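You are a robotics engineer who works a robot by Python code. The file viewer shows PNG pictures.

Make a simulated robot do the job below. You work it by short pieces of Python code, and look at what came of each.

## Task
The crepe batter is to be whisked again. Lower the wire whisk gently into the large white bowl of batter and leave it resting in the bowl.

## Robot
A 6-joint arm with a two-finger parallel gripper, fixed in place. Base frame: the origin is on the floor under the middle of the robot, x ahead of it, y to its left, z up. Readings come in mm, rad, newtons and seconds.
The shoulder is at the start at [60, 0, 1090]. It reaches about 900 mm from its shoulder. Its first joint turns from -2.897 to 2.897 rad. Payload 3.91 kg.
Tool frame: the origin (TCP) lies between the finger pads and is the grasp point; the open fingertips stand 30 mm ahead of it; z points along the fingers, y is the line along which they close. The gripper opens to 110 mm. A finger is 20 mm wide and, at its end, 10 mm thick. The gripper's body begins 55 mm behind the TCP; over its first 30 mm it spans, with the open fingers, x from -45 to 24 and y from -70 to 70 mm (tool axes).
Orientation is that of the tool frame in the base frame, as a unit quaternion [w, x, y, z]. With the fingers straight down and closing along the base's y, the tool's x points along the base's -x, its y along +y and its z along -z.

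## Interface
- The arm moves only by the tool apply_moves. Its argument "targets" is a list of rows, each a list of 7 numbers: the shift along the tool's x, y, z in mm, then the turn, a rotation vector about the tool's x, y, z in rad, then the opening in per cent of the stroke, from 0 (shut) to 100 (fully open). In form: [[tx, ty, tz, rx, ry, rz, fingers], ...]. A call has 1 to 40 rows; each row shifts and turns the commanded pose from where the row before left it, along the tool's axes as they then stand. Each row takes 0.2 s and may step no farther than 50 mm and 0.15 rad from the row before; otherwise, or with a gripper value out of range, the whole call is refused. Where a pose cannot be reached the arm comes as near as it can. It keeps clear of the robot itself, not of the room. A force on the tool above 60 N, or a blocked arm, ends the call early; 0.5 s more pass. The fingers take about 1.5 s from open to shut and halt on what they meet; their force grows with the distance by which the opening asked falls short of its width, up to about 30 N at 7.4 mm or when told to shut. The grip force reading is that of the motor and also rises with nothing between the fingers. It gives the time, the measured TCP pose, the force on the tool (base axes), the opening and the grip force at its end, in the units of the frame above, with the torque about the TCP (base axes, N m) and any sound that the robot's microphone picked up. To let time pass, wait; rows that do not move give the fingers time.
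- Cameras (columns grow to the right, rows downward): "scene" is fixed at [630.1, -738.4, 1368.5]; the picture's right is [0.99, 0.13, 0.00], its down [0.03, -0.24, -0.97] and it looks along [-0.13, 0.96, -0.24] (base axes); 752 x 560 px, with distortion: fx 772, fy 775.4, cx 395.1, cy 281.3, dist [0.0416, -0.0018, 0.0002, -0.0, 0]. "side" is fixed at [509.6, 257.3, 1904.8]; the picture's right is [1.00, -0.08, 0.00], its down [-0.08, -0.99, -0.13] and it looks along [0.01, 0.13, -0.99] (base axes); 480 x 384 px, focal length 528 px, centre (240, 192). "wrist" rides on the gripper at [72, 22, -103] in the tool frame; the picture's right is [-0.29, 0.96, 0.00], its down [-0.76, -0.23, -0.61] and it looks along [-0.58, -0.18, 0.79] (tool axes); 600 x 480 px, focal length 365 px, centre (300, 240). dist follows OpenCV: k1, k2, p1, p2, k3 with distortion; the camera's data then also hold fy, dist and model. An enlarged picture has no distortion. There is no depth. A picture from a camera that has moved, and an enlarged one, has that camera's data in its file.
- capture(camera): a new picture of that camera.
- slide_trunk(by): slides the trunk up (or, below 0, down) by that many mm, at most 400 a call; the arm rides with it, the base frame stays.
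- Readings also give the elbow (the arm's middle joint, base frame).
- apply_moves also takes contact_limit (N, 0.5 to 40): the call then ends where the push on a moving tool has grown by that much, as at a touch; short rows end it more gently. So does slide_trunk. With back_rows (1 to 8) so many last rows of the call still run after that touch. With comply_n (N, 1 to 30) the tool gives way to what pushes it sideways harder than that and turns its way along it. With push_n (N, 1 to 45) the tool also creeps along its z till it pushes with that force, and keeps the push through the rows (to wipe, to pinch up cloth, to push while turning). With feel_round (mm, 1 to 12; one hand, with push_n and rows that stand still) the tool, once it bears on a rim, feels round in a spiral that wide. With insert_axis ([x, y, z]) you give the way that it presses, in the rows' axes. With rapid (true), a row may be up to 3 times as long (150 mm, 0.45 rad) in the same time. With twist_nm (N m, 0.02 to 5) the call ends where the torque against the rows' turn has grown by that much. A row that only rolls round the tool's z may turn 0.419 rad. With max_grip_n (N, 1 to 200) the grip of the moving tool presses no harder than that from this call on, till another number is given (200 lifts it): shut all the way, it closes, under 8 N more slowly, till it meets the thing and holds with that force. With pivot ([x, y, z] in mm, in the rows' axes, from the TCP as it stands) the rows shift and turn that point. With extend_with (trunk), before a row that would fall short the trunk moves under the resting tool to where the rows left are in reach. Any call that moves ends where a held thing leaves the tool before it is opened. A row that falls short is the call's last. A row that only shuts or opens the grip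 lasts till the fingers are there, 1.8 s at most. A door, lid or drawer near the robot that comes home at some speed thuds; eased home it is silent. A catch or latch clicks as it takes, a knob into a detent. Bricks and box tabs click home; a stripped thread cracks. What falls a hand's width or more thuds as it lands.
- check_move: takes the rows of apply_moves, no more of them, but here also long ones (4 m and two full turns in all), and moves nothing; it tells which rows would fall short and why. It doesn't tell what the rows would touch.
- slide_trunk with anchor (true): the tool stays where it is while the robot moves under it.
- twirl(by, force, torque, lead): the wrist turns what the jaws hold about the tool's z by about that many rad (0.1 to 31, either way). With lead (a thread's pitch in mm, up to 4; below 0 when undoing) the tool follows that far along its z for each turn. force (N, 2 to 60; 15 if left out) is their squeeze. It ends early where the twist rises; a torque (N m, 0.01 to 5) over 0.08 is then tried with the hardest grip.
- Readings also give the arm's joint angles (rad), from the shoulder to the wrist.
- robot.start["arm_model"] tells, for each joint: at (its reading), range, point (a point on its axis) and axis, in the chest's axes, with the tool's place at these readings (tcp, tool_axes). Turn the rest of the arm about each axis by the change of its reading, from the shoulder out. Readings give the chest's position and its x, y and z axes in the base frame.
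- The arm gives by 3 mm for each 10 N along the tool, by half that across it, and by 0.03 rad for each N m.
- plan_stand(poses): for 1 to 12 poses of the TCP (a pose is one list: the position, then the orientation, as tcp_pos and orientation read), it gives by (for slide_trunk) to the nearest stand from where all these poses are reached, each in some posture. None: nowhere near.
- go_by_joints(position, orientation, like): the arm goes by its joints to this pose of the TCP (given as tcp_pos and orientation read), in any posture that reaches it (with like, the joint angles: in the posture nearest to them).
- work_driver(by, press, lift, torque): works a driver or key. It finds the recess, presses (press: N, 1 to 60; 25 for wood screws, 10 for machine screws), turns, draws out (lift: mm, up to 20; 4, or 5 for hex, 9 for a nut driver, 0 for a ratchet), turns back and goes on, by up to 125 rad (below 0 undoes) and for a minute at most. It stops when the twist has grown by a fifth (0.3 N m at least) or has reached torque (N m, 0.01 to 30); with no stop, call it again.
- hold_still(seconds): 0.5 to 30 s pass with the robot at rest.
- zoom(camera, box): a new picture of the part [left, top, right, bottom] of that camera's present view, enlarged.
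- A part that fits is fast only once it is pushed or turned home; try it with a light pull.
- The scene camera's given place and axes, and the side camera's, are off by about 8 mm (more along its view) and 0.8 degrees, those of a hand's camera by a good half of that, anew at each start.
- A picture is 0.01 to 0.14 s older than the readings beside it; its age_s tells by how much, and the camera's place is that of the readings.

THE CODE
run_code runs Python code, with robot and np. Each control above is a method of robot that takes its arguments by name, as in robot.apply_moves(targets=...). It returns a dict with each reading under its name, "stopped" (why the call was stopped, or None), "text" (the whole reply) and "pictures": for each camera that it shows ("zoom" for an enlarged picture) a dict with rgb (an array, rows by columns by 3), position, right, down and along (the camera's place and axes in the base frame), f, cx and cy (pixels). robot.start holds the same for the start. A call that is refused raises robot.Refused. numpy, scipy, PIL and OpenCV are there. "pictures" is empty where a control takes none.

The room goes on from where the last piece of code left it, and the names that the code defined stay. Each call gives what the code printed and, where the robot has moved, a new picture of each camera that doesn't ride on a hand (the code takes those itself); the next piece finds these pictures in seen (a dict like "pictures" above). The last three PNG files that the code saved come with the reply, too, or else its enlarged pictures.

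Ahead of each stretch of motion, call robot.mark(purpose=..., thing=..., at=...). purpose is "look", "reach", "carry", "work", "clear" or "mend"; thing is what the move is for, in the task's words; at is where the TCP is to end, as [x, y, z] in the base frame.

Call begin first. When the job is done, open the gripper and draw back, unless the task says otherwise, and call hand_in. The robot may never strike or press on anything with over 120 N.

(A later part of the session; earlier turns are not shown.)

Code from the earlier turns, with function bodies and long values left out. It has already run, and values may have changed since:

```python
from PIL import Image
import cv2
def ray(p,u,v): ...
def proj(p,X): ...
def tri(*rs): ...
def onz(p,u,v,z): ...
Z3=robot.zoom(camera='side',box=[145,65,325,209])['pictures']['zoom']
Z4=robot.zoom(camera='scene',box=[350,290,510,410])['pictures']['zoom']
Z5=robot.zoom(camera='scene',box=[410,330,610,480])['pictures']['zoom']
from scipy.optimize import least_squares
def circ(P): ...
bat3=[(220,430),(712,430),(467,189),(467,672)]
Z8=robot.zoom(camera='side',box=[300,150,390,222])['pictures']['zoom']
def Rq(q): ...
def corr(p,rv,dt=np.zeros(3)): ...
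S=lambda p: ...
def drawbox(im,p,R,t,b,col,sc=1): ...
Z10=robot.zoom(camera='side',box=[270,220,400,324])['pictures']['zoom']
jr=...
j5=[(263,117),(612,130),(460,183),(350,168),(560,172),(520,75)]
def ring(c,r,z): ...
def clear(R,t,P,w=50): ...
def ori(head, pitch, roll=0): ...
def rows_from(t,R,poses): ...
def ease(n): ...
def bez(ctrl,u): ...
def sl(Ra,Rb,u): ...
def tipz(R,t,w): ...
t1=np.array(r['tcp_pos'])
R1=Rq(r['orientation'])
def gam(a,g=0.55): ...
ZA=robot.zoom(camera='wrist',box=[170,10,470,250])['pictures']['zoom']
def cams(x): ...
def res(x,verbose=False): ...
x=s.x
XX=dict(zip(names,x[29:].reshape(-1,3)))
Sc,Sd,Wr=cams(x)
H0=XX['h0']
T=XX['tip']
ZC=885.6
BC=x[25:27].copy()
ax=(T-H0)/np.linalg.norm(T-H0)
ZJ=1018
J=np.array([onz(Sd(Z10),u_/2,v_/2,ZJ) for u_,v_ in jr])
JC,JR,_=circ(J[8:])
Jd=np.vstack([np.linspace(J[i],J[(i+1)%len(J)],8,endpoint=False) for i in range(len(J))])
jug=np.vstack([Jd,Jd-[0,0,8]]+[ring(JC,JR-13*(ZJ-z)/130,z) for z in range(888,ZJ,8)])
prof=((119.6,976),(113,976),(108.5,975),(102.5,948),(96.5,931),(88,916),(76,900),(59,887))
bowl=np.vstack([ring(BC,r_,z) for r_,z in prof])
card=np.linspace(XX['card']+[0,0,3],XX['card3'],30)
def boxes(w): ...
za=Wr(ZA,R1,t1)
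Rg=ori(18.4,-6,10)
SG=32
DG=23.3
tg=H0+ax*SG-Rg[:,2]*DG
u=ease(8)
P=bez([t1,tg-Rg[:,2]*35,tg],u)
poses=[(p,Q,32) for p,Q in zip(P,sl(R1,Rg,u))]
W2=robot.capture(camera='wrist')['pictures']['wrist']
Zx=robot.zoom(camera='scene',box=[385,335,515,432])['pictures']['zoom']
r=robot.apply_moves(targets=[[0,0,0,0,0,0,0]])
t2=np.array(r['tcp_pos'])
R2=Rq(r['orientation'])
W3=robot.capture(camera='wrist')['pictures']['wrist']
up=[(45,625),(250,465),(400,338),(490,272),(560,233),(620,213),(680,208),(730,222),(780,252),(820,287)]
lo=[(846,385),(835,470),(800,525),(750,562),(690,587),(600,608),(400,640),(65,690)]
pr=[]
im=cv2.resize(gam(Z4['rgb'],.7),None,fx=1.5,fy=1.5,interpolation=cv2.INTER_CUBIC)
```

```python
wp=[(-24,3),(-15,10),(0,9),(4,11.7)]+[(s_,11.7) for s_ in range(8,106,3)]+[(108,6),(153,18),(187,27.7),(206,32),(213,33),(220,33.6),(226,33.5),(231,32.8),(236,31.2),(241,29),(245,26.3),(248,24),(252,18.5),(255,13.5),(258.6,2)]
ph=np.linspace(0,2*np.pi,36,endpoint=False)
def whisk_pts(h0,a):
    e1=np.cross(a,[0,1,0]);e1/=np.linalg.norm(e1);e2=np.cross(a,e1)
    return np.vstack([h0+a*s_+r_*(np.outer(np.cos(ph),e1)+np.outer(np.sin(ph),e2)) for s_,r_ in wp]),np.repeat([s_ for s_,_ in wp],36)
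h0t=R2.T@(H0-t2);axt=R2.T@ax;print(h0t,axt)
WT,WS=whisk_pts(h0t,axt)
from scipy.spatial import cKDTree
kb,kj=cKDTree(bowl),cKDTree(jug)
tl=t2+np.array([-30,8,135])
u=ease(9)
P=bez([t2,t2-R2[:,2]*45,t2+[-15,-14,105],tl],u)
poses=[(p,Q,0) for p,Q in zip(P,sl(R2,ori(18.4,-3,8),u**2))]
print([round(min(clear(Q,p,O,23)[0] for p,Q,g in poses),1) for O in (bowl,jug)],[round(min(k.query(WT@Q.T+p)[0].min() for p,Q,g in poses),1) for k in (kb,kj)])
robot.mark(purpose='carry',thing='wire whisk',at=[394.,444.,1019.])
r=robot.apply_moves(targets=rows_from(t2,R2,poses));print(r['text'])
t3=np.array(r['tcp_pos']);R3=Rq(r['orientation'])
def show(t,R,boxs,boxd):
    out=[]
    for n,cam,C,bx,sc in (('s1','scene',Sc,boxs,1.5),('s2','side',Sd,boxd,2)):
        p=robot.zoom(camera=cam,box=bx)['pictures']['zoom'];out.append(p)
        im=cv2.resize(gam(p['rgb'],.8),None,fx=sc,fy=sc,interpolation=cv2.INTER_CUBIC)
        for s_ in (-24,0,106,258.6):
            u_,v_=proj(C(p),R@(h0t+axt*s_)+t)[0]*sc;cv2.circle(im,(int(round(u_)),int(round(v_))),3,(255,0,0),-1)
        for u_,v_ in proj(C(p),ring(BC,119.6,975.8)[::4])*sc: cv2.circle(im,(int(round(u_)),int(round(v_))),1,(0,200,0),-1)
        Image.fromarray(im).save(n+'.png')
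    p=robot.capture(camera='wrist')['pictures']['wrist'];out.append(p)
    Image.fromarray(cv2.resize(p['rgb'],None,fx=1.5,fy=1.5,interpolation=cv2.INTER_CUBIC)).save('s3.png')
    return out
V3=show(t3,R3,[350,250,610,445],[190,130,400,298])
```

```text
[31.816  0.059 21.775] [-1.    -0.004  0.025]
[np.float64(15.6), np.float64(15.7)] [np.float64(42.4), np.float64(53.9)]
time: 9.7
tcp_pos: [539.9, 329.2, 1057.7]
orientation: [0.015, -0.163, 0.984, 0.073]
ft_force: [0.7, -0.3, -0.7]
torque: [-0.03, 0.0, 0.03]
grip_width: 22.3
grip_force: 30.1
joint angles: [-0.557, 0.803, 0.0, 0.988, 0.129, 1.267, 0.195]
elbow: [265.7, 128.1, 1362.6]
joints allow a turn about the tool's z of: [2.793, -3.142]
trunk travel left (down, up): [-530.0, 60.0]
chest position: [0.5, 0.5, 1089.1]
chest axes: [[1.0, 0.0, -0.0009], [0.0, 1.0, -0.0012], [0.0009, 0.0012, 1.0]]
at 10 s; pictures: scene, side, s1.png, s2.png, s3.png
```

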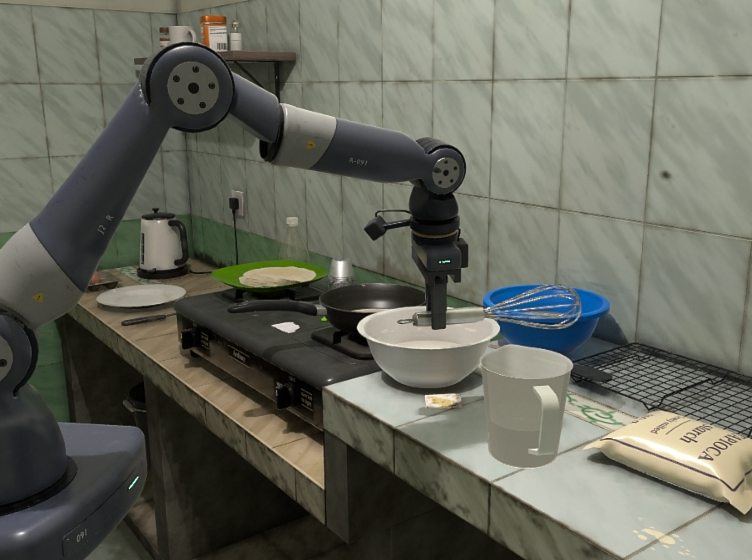

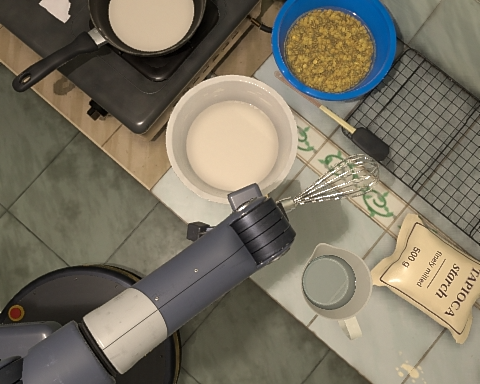

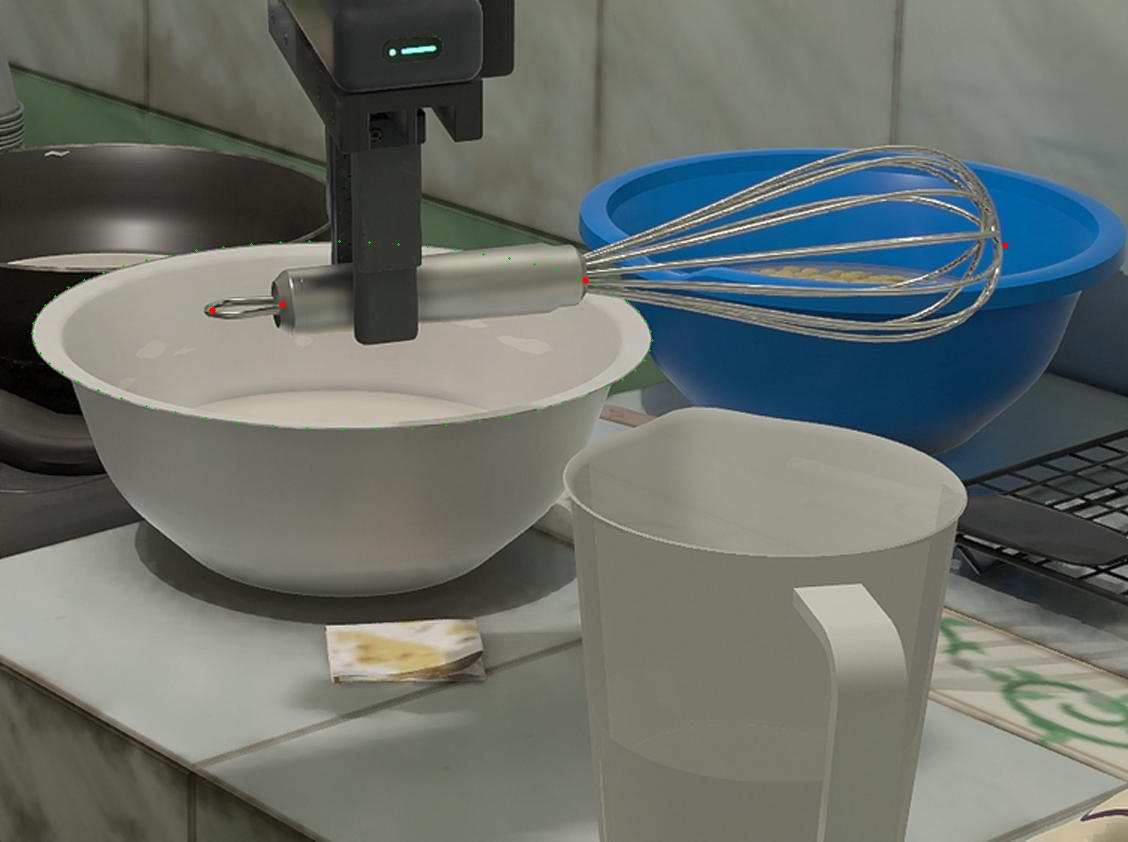

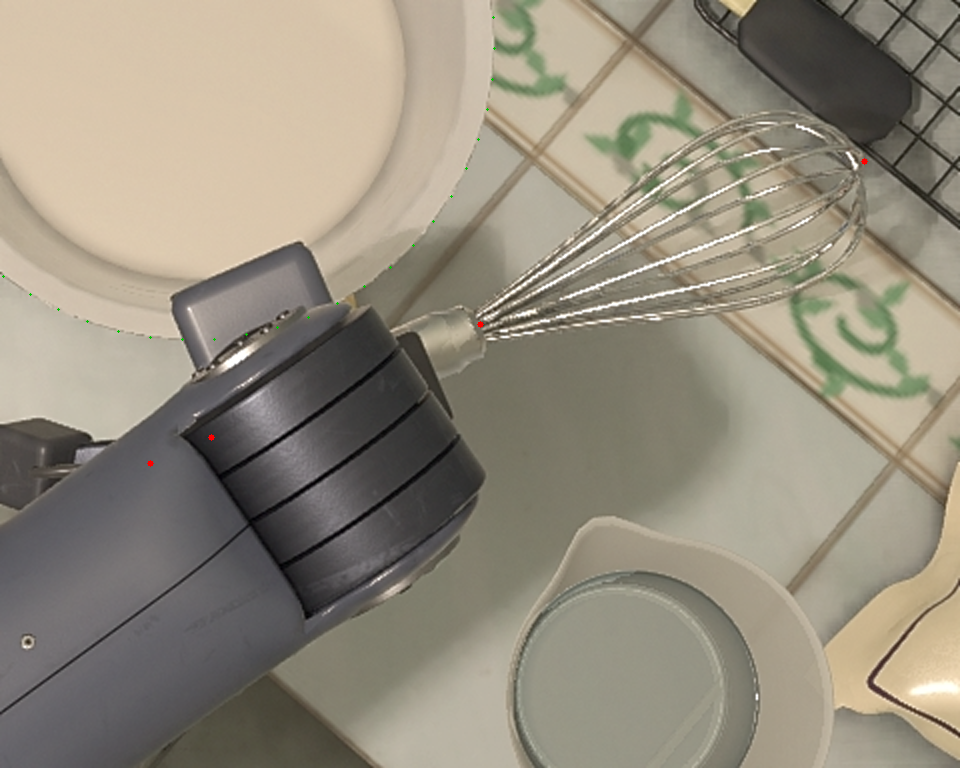

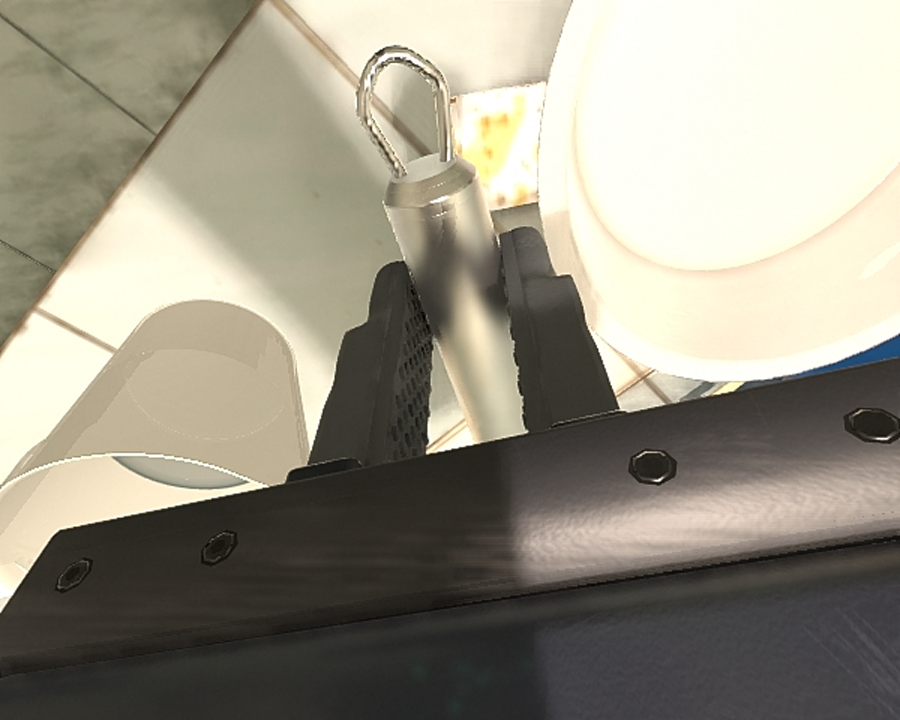

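```python
Tn,e=tri(ray(Sc(V3[0]),1002/1.5,238/1.5),ray(Sd(V3[1]),862/2,170/2));print(R3.T@(Tn-t3),h0t+axt*258.6,e)
Hn,e=tri(ray(Sc(V3[0]),585/1.5,274/1.5),ray(Sd(V3[1]),481/2,327/2));print(R3.T@(Hn-t3),h0t+axt*106,e)
ip=np.array([(0,888.5),(53,888.5),(73,901),(88.3,920),(95.5,933),(101,949),(107.5,973),(109.5,975.8),(119.6,975.8)])
ipd=np.vstack([np.linspace(ip[i],ip[i+1],200,endpoint=False) for i in range(len(ip)-1)]);ki=cKDTree(ipd)
def gap(Pw):
    rr=np.linalg.norm(Pw[:,:2]-BC,axis=1);d=ki.query(np.c_[rr,Pw[:,2]])[0]
    return np.where((rr<119.6)&(Pw[:,2]<np.interp(rr,ip[:,0],ip[:,1])),-d,d)
HEAD=20.
hd=np.array([np.cos(np.radians(HEAD)),np.sin(np.radians(HEAD)),0])
def pose_head(rh,zh,pitch):
    R=ori(HEAD,pitch,0);c=np.r_[BC,zh]+hd*rh
    return c-R@(h0t+axt*224),R
def gaps(t,R):
    g=gap(WT@R.T+t);return np.array([g[WS>150].min(),g[WS<150].min()])
for rh in (35,40,43,46,50):
    q=least_squares(lambda v:gaps(*pose_head(rh,*v)),[924,21]).x
    t,R=pose_head(rh,*q);g=gap(WT@R.T+t)
    print(rh,q,t,'rim at s',WS[WS<150][g[WS<150].argmin()],'hand to bowl',clear(R,t,bowl,23),clear(R,t,bowl,45))
```

```text
[-224.004   -3.456   24.205] [-226.7     -1.097   28.283] [np.float64(0.3412096914825002), np.float64(0.341209691482794)]
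[-73.818  -1.469  21.838] [-74.149  -0.415  24.443] [np.float64(0.04510728751285694), np.float64(0.045107287512846844)]
35 [921.952  23.171] [ 390.829  440.646 1022.744] rim at s 71.0 hand to bowl (np.float64(20.89285484158769), 7) (np.float64(21.83108430009931), 7)
40 [921.854  22.555] [ 394.519  441.989 1020.859] rim at s 65.0 hand to bowl (np.float64(16.720759998879167), 7) (np.float64(17.542217155961435), 7)
43 [921.902  22.067] [ 396.551  442.729 1019.482] rim at s 62.0 hand to bowl (np.float64(14.188863062505758), 7) (np.float64(14.93435038940064), 7)
46 [923.653  20.993] [ 397.678  443.139 1018.069] rim at s 59.0 hand to bowl (np.float64(12.025525989687797), 7) (np.float64(12.719536687934335), 7)
50 [926.208  19.673] [ 399.436  443.779 1016.695] rim at s 56.0 hand to bowl (np.float64(9.661304308216689), 7) (np.float64(10.194743769320718), 7)
at 10 s; pictures: none, as the robot has not moved
```

```python
h0t=np.array([32.6,-0.8,20.6]);axt=np.array([-224.5,-3.4,24.4])-h0t;axt/=np.linalg.norm(axt)
WT,WS=whisk_pts(h0t,axt)
q=least_squares(lambda v:gaps(*pose_head(43,*v)),[924,21]).x
tr,Rr=pose_head(43,*q);print(q,tr)
thv=tr+np.array([0,0,40])-hd*10
u=ease(14)
P=bez([t3,t3+[-50,45,35],thv+[5,-5,45],thv],u)
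poses=[(p,Q,0) for p,Q in zip(P,sl(R3,Rr,u**2.2))]
gl=[gap(WT@Q.T+p).min() for p,Q,g in poses]
print(np.round(gl),[round((WT@Q.T+p)[:,2].min()) for p,Q,g in poses],round(min(kj.query(WT@Q.T+p)[0].min() for p,Q,g in poses)))
rows=rows_from(t3,R3,poses);print(np.round(np.linalg.norm(np.array(rows)[:,:3],axis=1)),np.round(np.linalg.norm(np.array(rows)[:,3:6],axis=1),3))
assert min(gl)>20
robot.mark(purpose='carry',thing='wire whisk',at=[float(v) for v in tr])
r=robot.apply_moves(targets=rows);print(r['text'],thv)
t4=np.array(r['tcp_pos']);R4=Rq(r['orientation'])
V4=show(t4,R4,[290,255,510,420],[100,65,310,233])
```

```text
[921.901  22.664] [ 396.168  444.849 1017.704]
[59. 60. 62. 66. 60. 53. 46. 38. 32. 30. 30. 33. 34. 32.] [1011, 1015, 1020, 1025, 1028, 1027, 1022, 1011, 995, 977, 959, 943, 932, 929] 74
[ 3.  9. 14. 20. 24. 26. 27. 24. 20. 15. 11.  8.  5.  2.] [0.    0.001 0.003 0.008 0.017 0.03  0.044 0.057 0.067 0.071 0.068 0.056
 0.037 0.013]
time: 12.7
tcp_pos: [388.3, 442.0, 1057.3]
orientation: [-0.195, -0.168, 0.966, -0.034]
ft_force: [-0.4, -0.1, -0.2]
torque: [0.0, 0.02, 0.02]
grip_width: 22.3
grip_force: 30.4
joint angles: [-0.859, 0.979, 0.0, 0.714, 0.197, 1.794, 0.525]
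elbow: [245.4, 219.0, 1319.4]
joints allow a turn about the tool's z of: [2.443, -3.491]
trunk travel left (down, up): [-530.0, 60.0]
chest position: [1.6, 3.2, 1090.3]
chest axes: [[1.0, 0.0, -0.0008], [0.0, 1.0, -0.0018], [0.0008, 0.0018, 1.0]] [ 386.771  441.429 1057.704]
at 13 s; pictures: scene, side, s1.png, s2.png, s3.png
```

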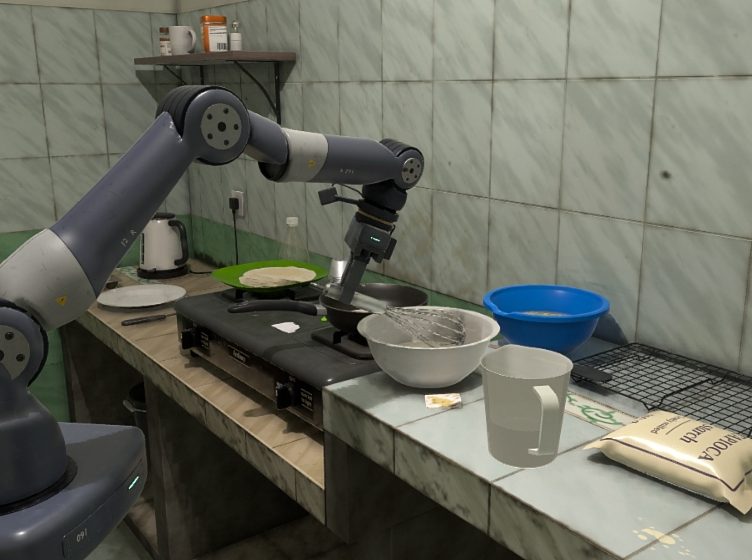

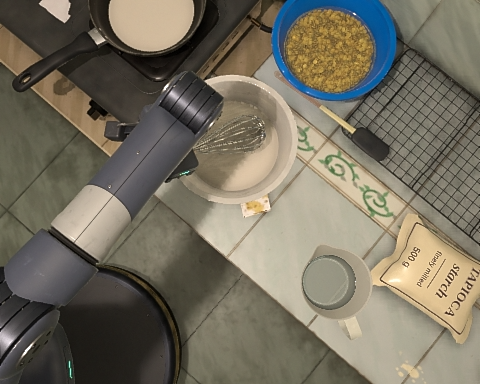

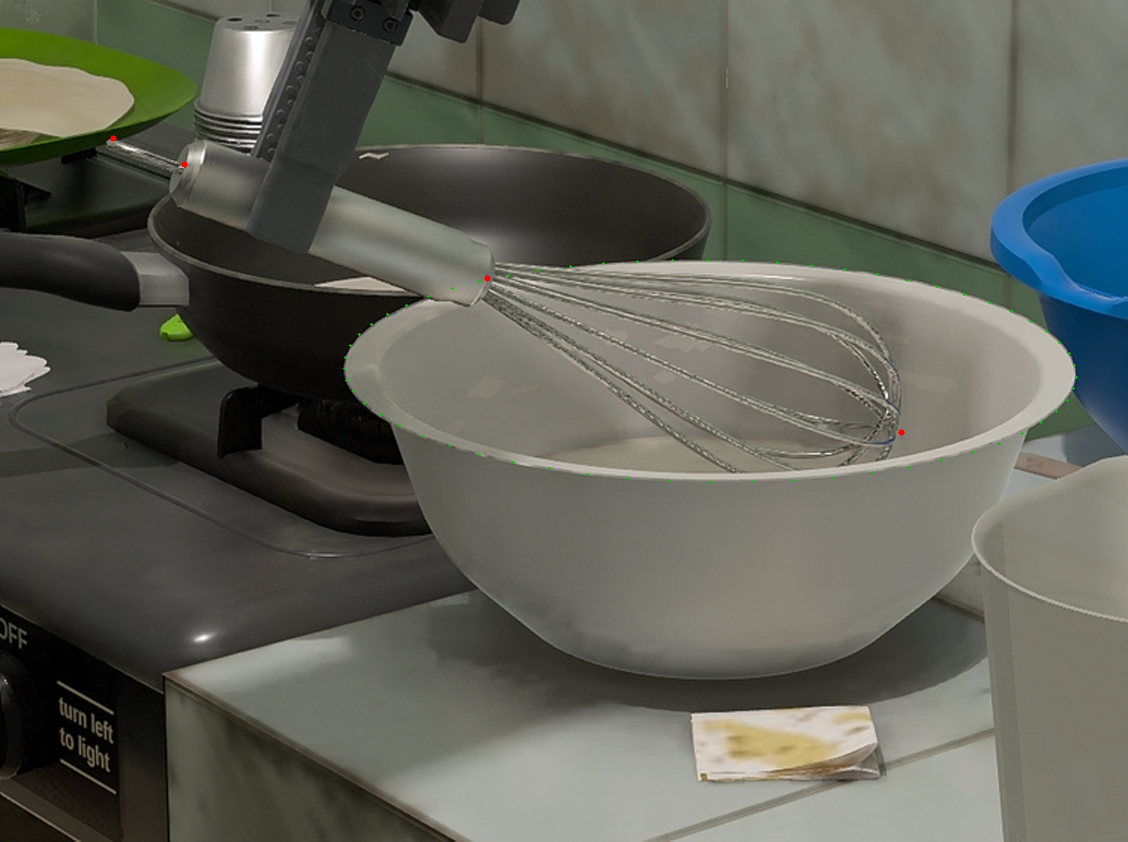

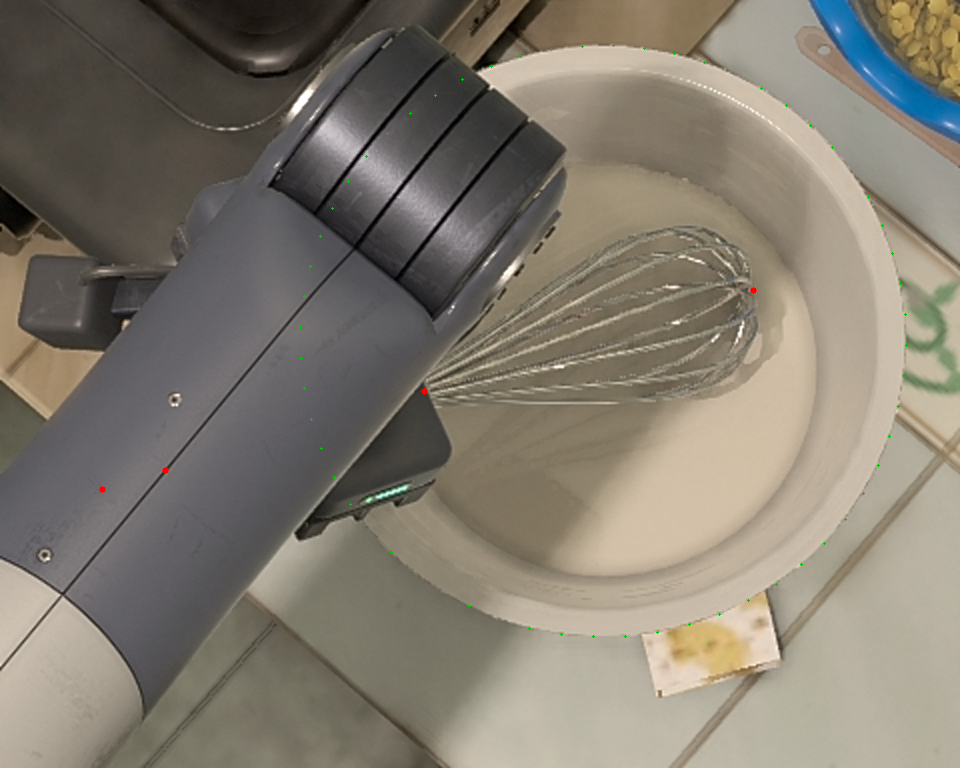

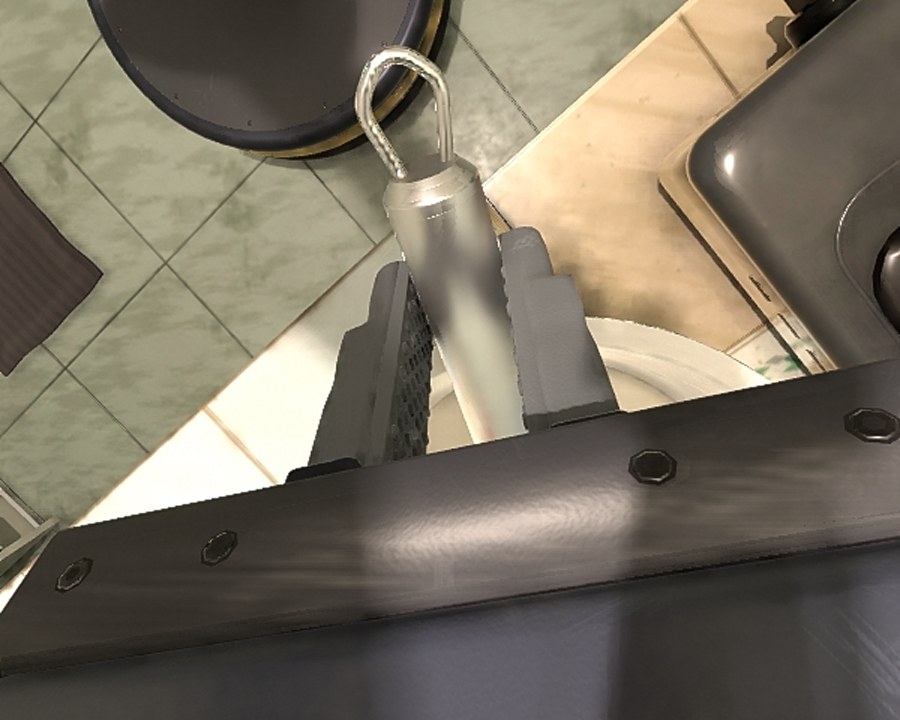

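```python
te=tr+np.array([0,0,-1.0])+hd*0.5
k=np.array([2.5,4,4.5,4.5,4.5,4.5,4,3.5,3,2.2,1.6,1.2,1,1]);u=np.cumsum(k)/k.sum()
P=bez([t4,(t4+te)/2+hd*4,te],u)
poses=[(p,Q,0) for p,Q in zip(P,sl(R4,Rr,u))]
print([gaps(p,Q).round(1).tolist() for p,Q,g in poses])
robot.mark(purpose='carry',thing='wire whisk',at=[float(v) for v in tr])
r=robot.apply_moves(targets=rows_from(t4,R4,poses),contact_limit=2.0);print(r['text'],te)
t5=np.array(r['tcp_pos']);R5=Rq(r['orientation']);print(gaps(t5,R5))
V5=show(t5,R5,[310,285,430,375],[100,65,310,233])
```

```text
[[30.4, 30.7], [27.3, 27.8], [23.9, 24.4], [20.5, 21.0], [16.9, 17.4], [13.5, 13.8], [10.5, 10.5], [7.4, 7.7], [4.8, 5.0], [3.0, 3.4], [1.6, 2.1], [0.6, 0.9], [-0.2, -0.0], [-1.0, -0.8]]
time: 16.1
tcp_pos: [395.7, 444.1, 1019.3]
orientation: [-0.194, -0.172, 0.965, -0.035]
ft_force: [-0.5, 0.1, -0.3]
torque: [0.03, 0.04, -0.01]
grip_width: 22.3
grip_force: 29.9
joint angles: [-0.855, 1.038, 0.0, 0.717, 0.19, 1.733, 0.499]
elbow: [256.9, 227.5, 1299.6]
joints allow a turn about the tool's z of: [2.443, -3.491]
trunk travel left (down, up): [-530.0, 60.0]
chest position: [1.5, 3.1, 1090.2]
chest axes: [[1.0, 0.0, -0.0008], [0.0, 1.0, -0.0017], [0.0008, 0.0017, 1.0]]
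stopped in row 14: the force on the tool changed by as much as was asked; the commanded pose now lies on the row's line, as far along as the tool got [ 396.638  445.02  1016.704]
[1.382 1.263]
at 16 s; pictures: scene, side, s1.png, s2.png, s3.png
```

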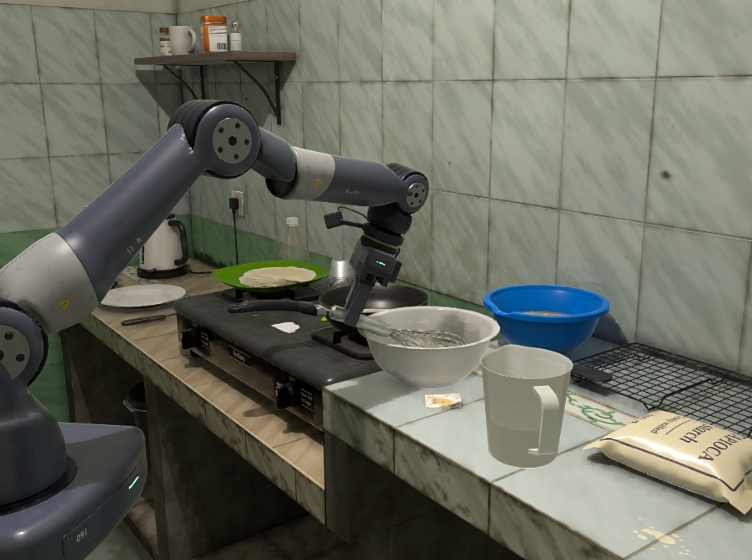

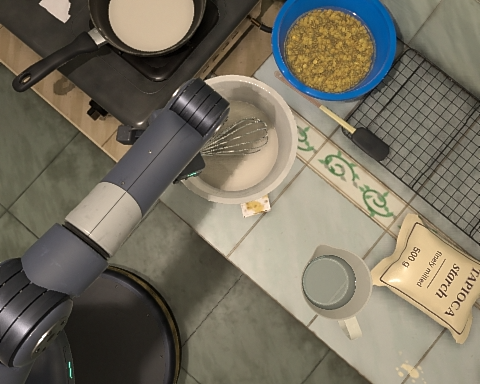

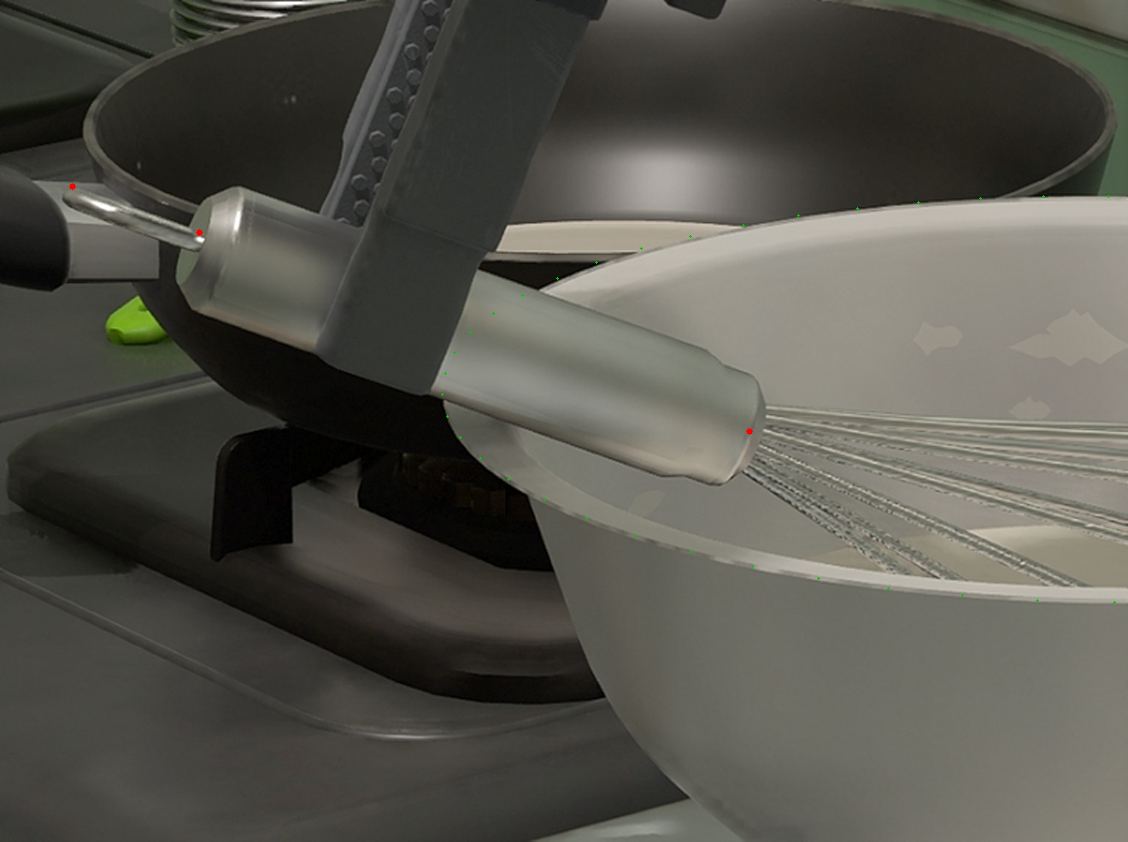

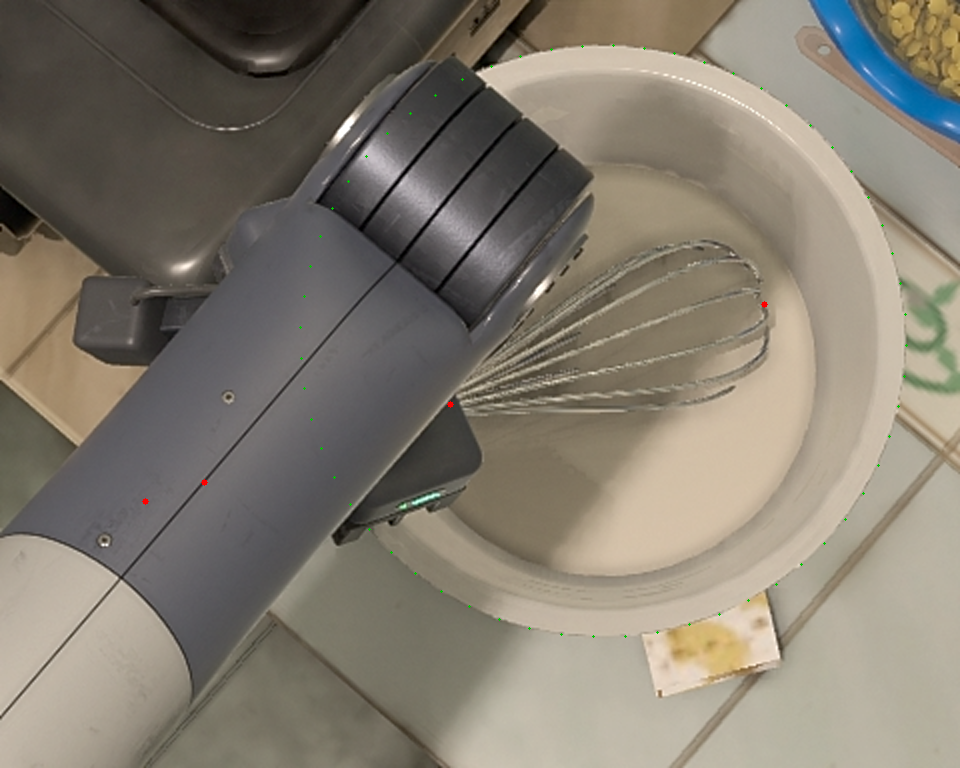

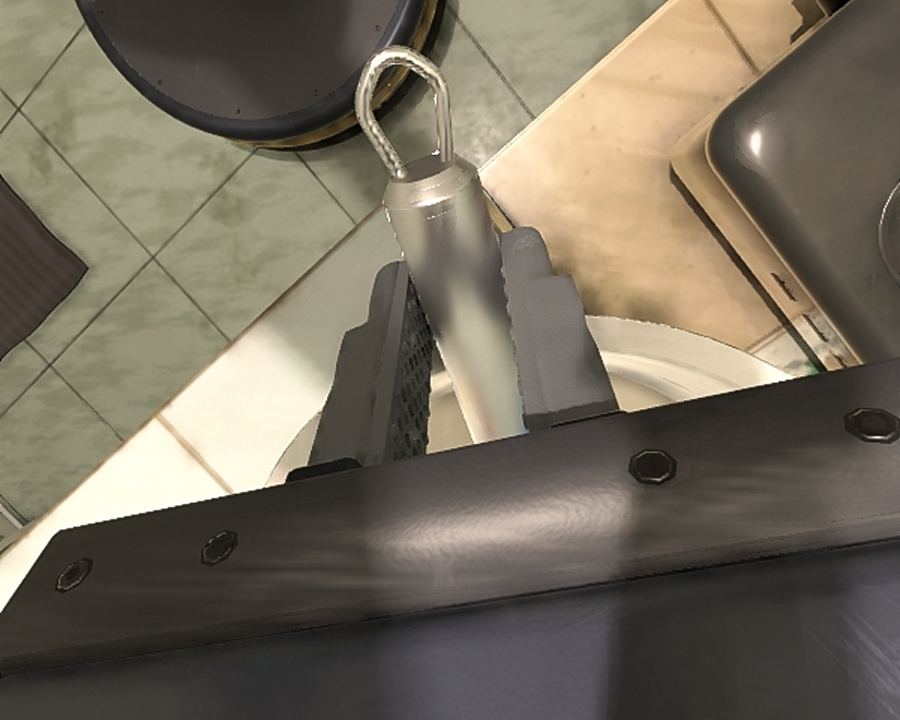

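```python
tb=t5+np.array([-45,-25,135])
robot.mark(purpose='clear',thing='wire whisk',at=[float(v) for v in tb])
r=robot.apply_moves(targets=[[0,0,0,0,0,0,50]]);print(r['text'])
t6=np.array(r['tcp_pos']);R6=Rq(r['orientation'])
V6=show(t5,R5,[310,285,430,375],[100,65,310,233])
```

```text
time: 16.9
tcp_pos: [395.6, 444.0, 1019.4]
orientation: [-0.195, -0.172, 0.965, -0.036]
ft_force: [0.5, -0.2, -0.3]
mean force: [0.29, 0.0, -0.14]
torque: [-0.04, 0.03, 0.02]
grip_width: 55.4
grip_force: 0.0
joint angles: [-0.855, 1.04, 0.0, 0.717, 0.19, 1.735, 0.499]
elbow: [256.9, 227.5, 1299.6]
joints allow a turn about the tool's z of: [2.443, -3.491]
trunk travel left (down, up): [-530.0, 60.0]
chest position: [1.5, 3.1, 1090.3]
chest axes: [[1.0, 0.0, -0.0007], [0.0, 1.0, -0.0016], [0.0007, 0.0016, 1.0]]
at 17 s; pictures: scene, side, s1.png, s2.png, s3.png
```

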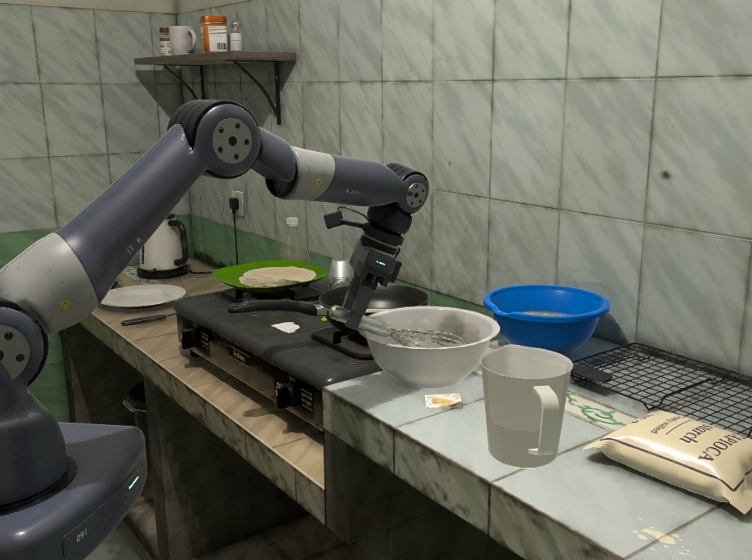

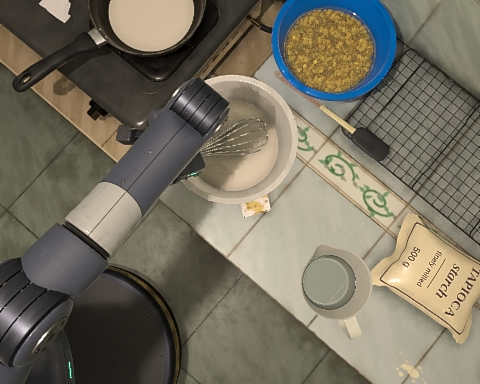

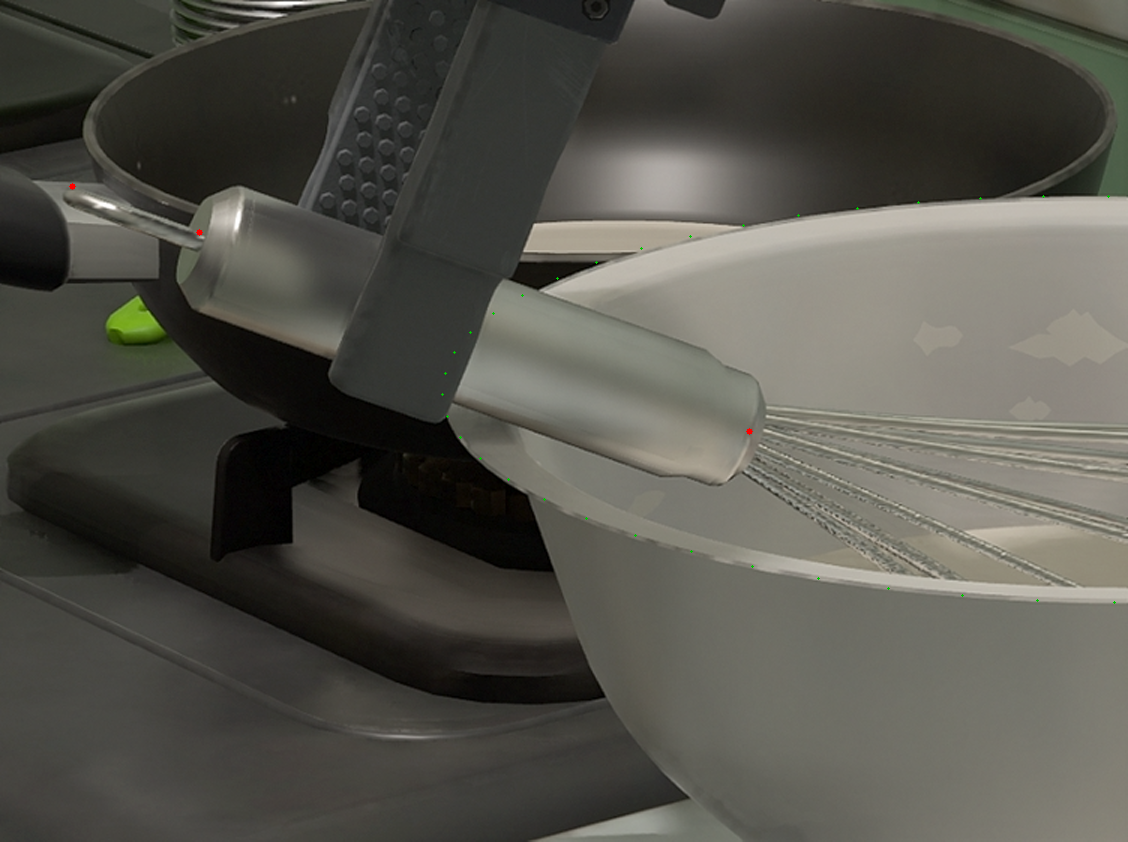

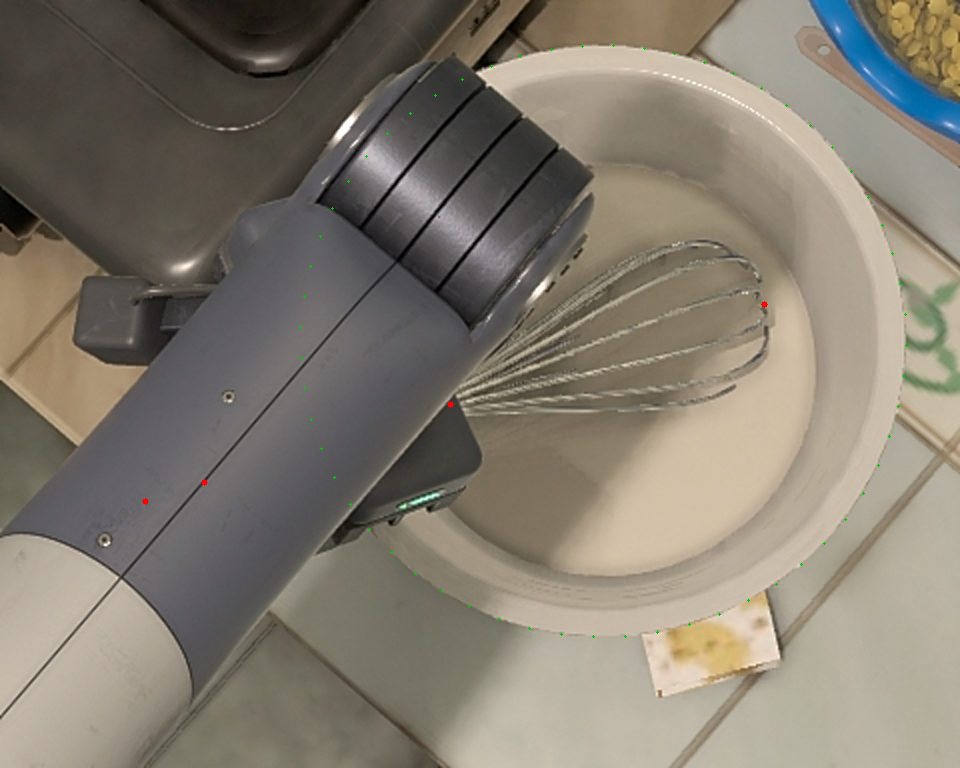

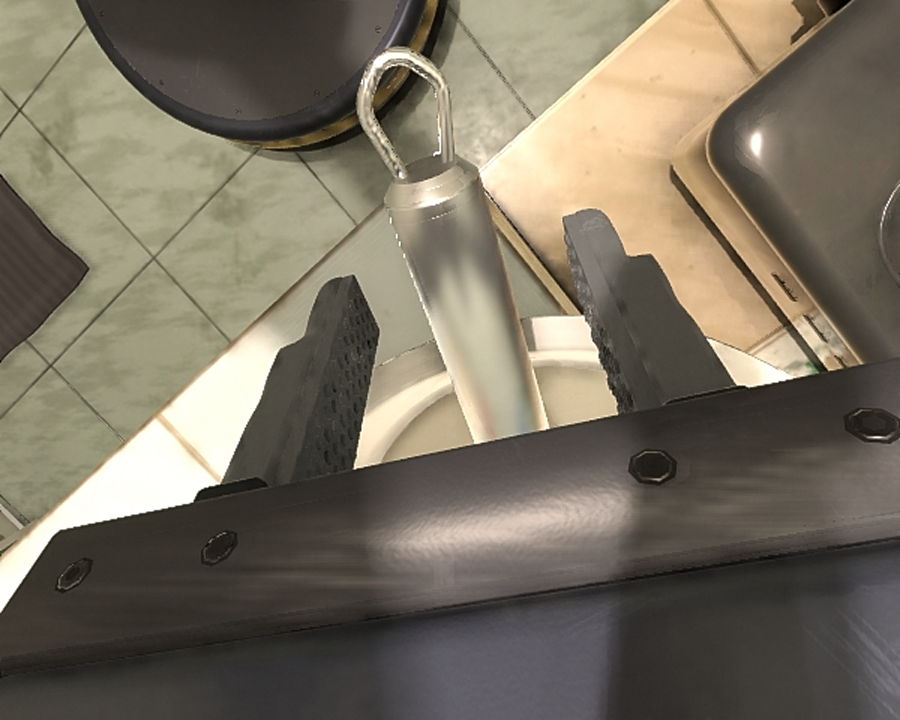

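```python
tb=t6+np.array([-60,-55,145])
u=ease(9)
P=bez([t6,t6+[10,4,85],tb],u)
poses=[(p,Q,50+50*min(1,k*1.3)) for p,Q,k in zip(P,sl(R6,ori(20,5,0),u**1.5),u)]
Ww=WT@R5.T+t5
print([round(clear(Q,p,Ww,55)[0]) for p,Q,g in poses])
robot.mark(purpose='clear',thing='wire whisk',at=[float(v) for v in tb])
r=robot.apply_moves(targets=rows_from(t6,R6,poses));print(r['text'])
V7=show(t5,R5,[290,255,510,420],[100,65,310,233])
```

```text
[15, 17, 27, 42, 59, 75, 91, 103, 107]
time: 19.2
tcp_pos: [335.7, 389.1, 1162.7]
orientation: [-0.041, -0.17, 0.985, -0.005]
ft_force: [1.6, -0.5, -0.7]
torque: [0.01, -0.02, -0.03]
grip_width: 110.1
grip_force: 0.0
joint angles: [-0.932, 0.52, 0.0, 1.119, 0.051, 1.567, 0.586]
elbow: [150.9, 126.2, 1417.9]
joints allow a turn about the tool's z of: [2.269, -3.491]
trunk travel left (down, up): [-530.0, 60.0]
chest position: [1.1, 2.8, 1090.3]
chest axes: [[1.0, 0.0, -0.0004], [0.0, 1.0, -0.0013], [0.0004, 0.0013, 1.0]]
at 19 s; pictures: scene, side, s1.png, s2.png, s3.png
```

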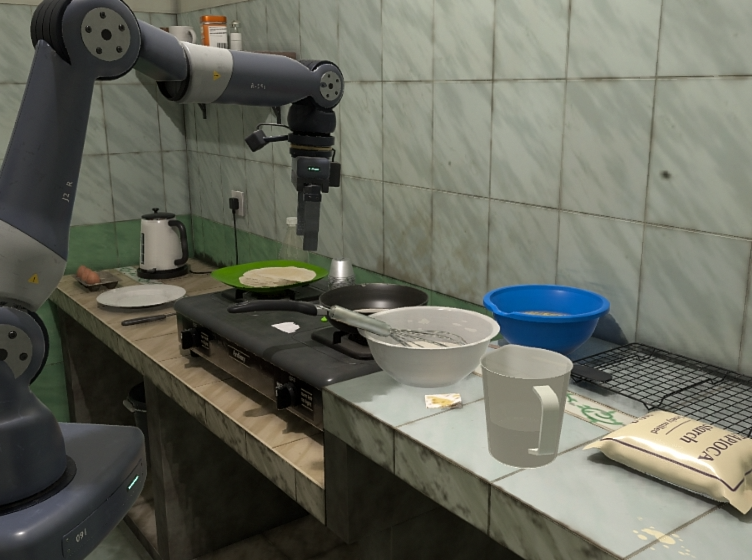

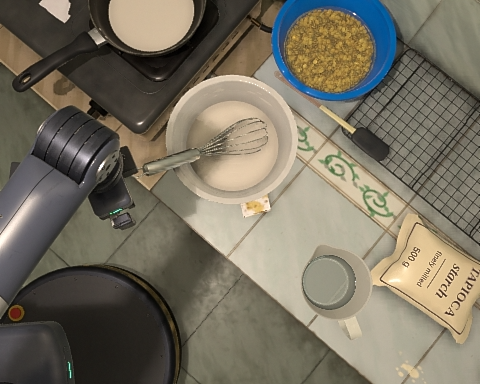

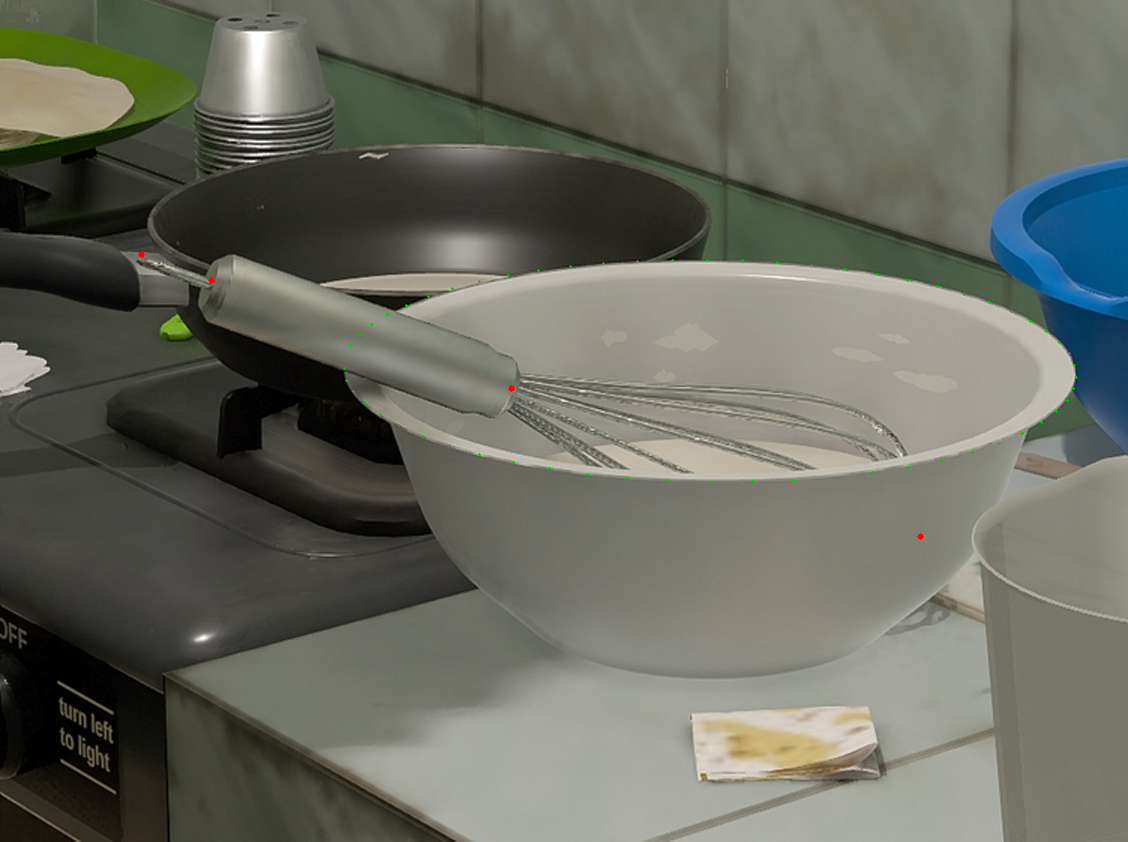

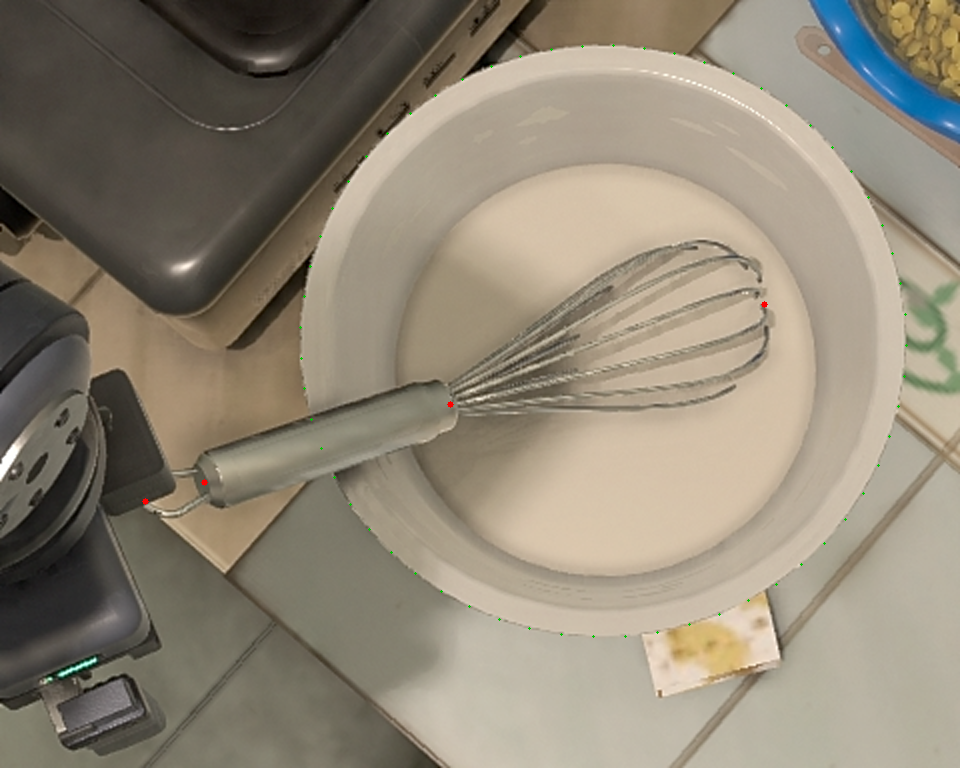

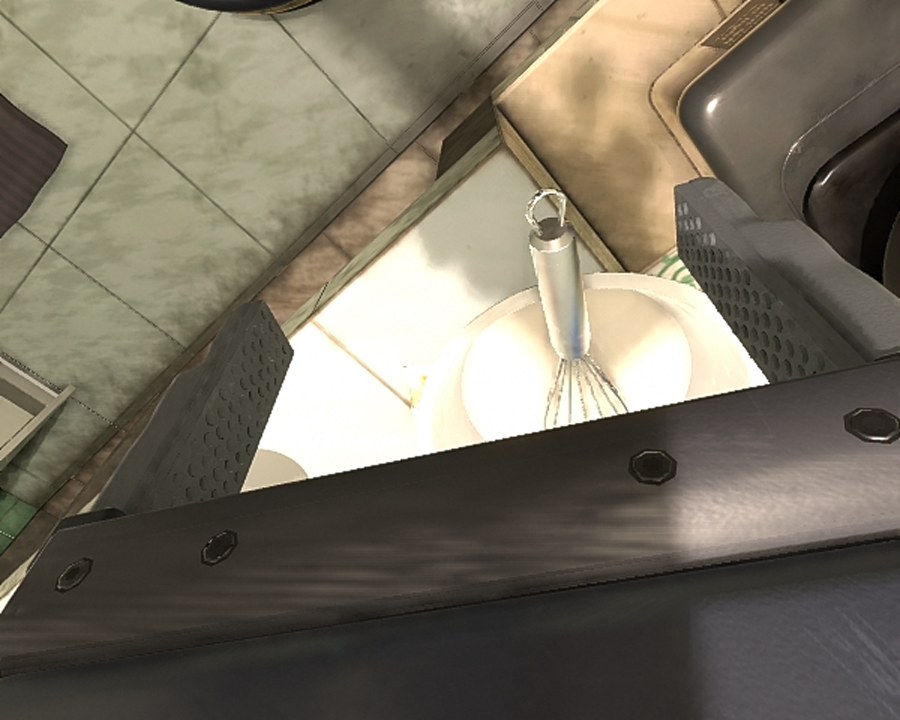

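Request:
hand_in()

```text
Handed in.
```

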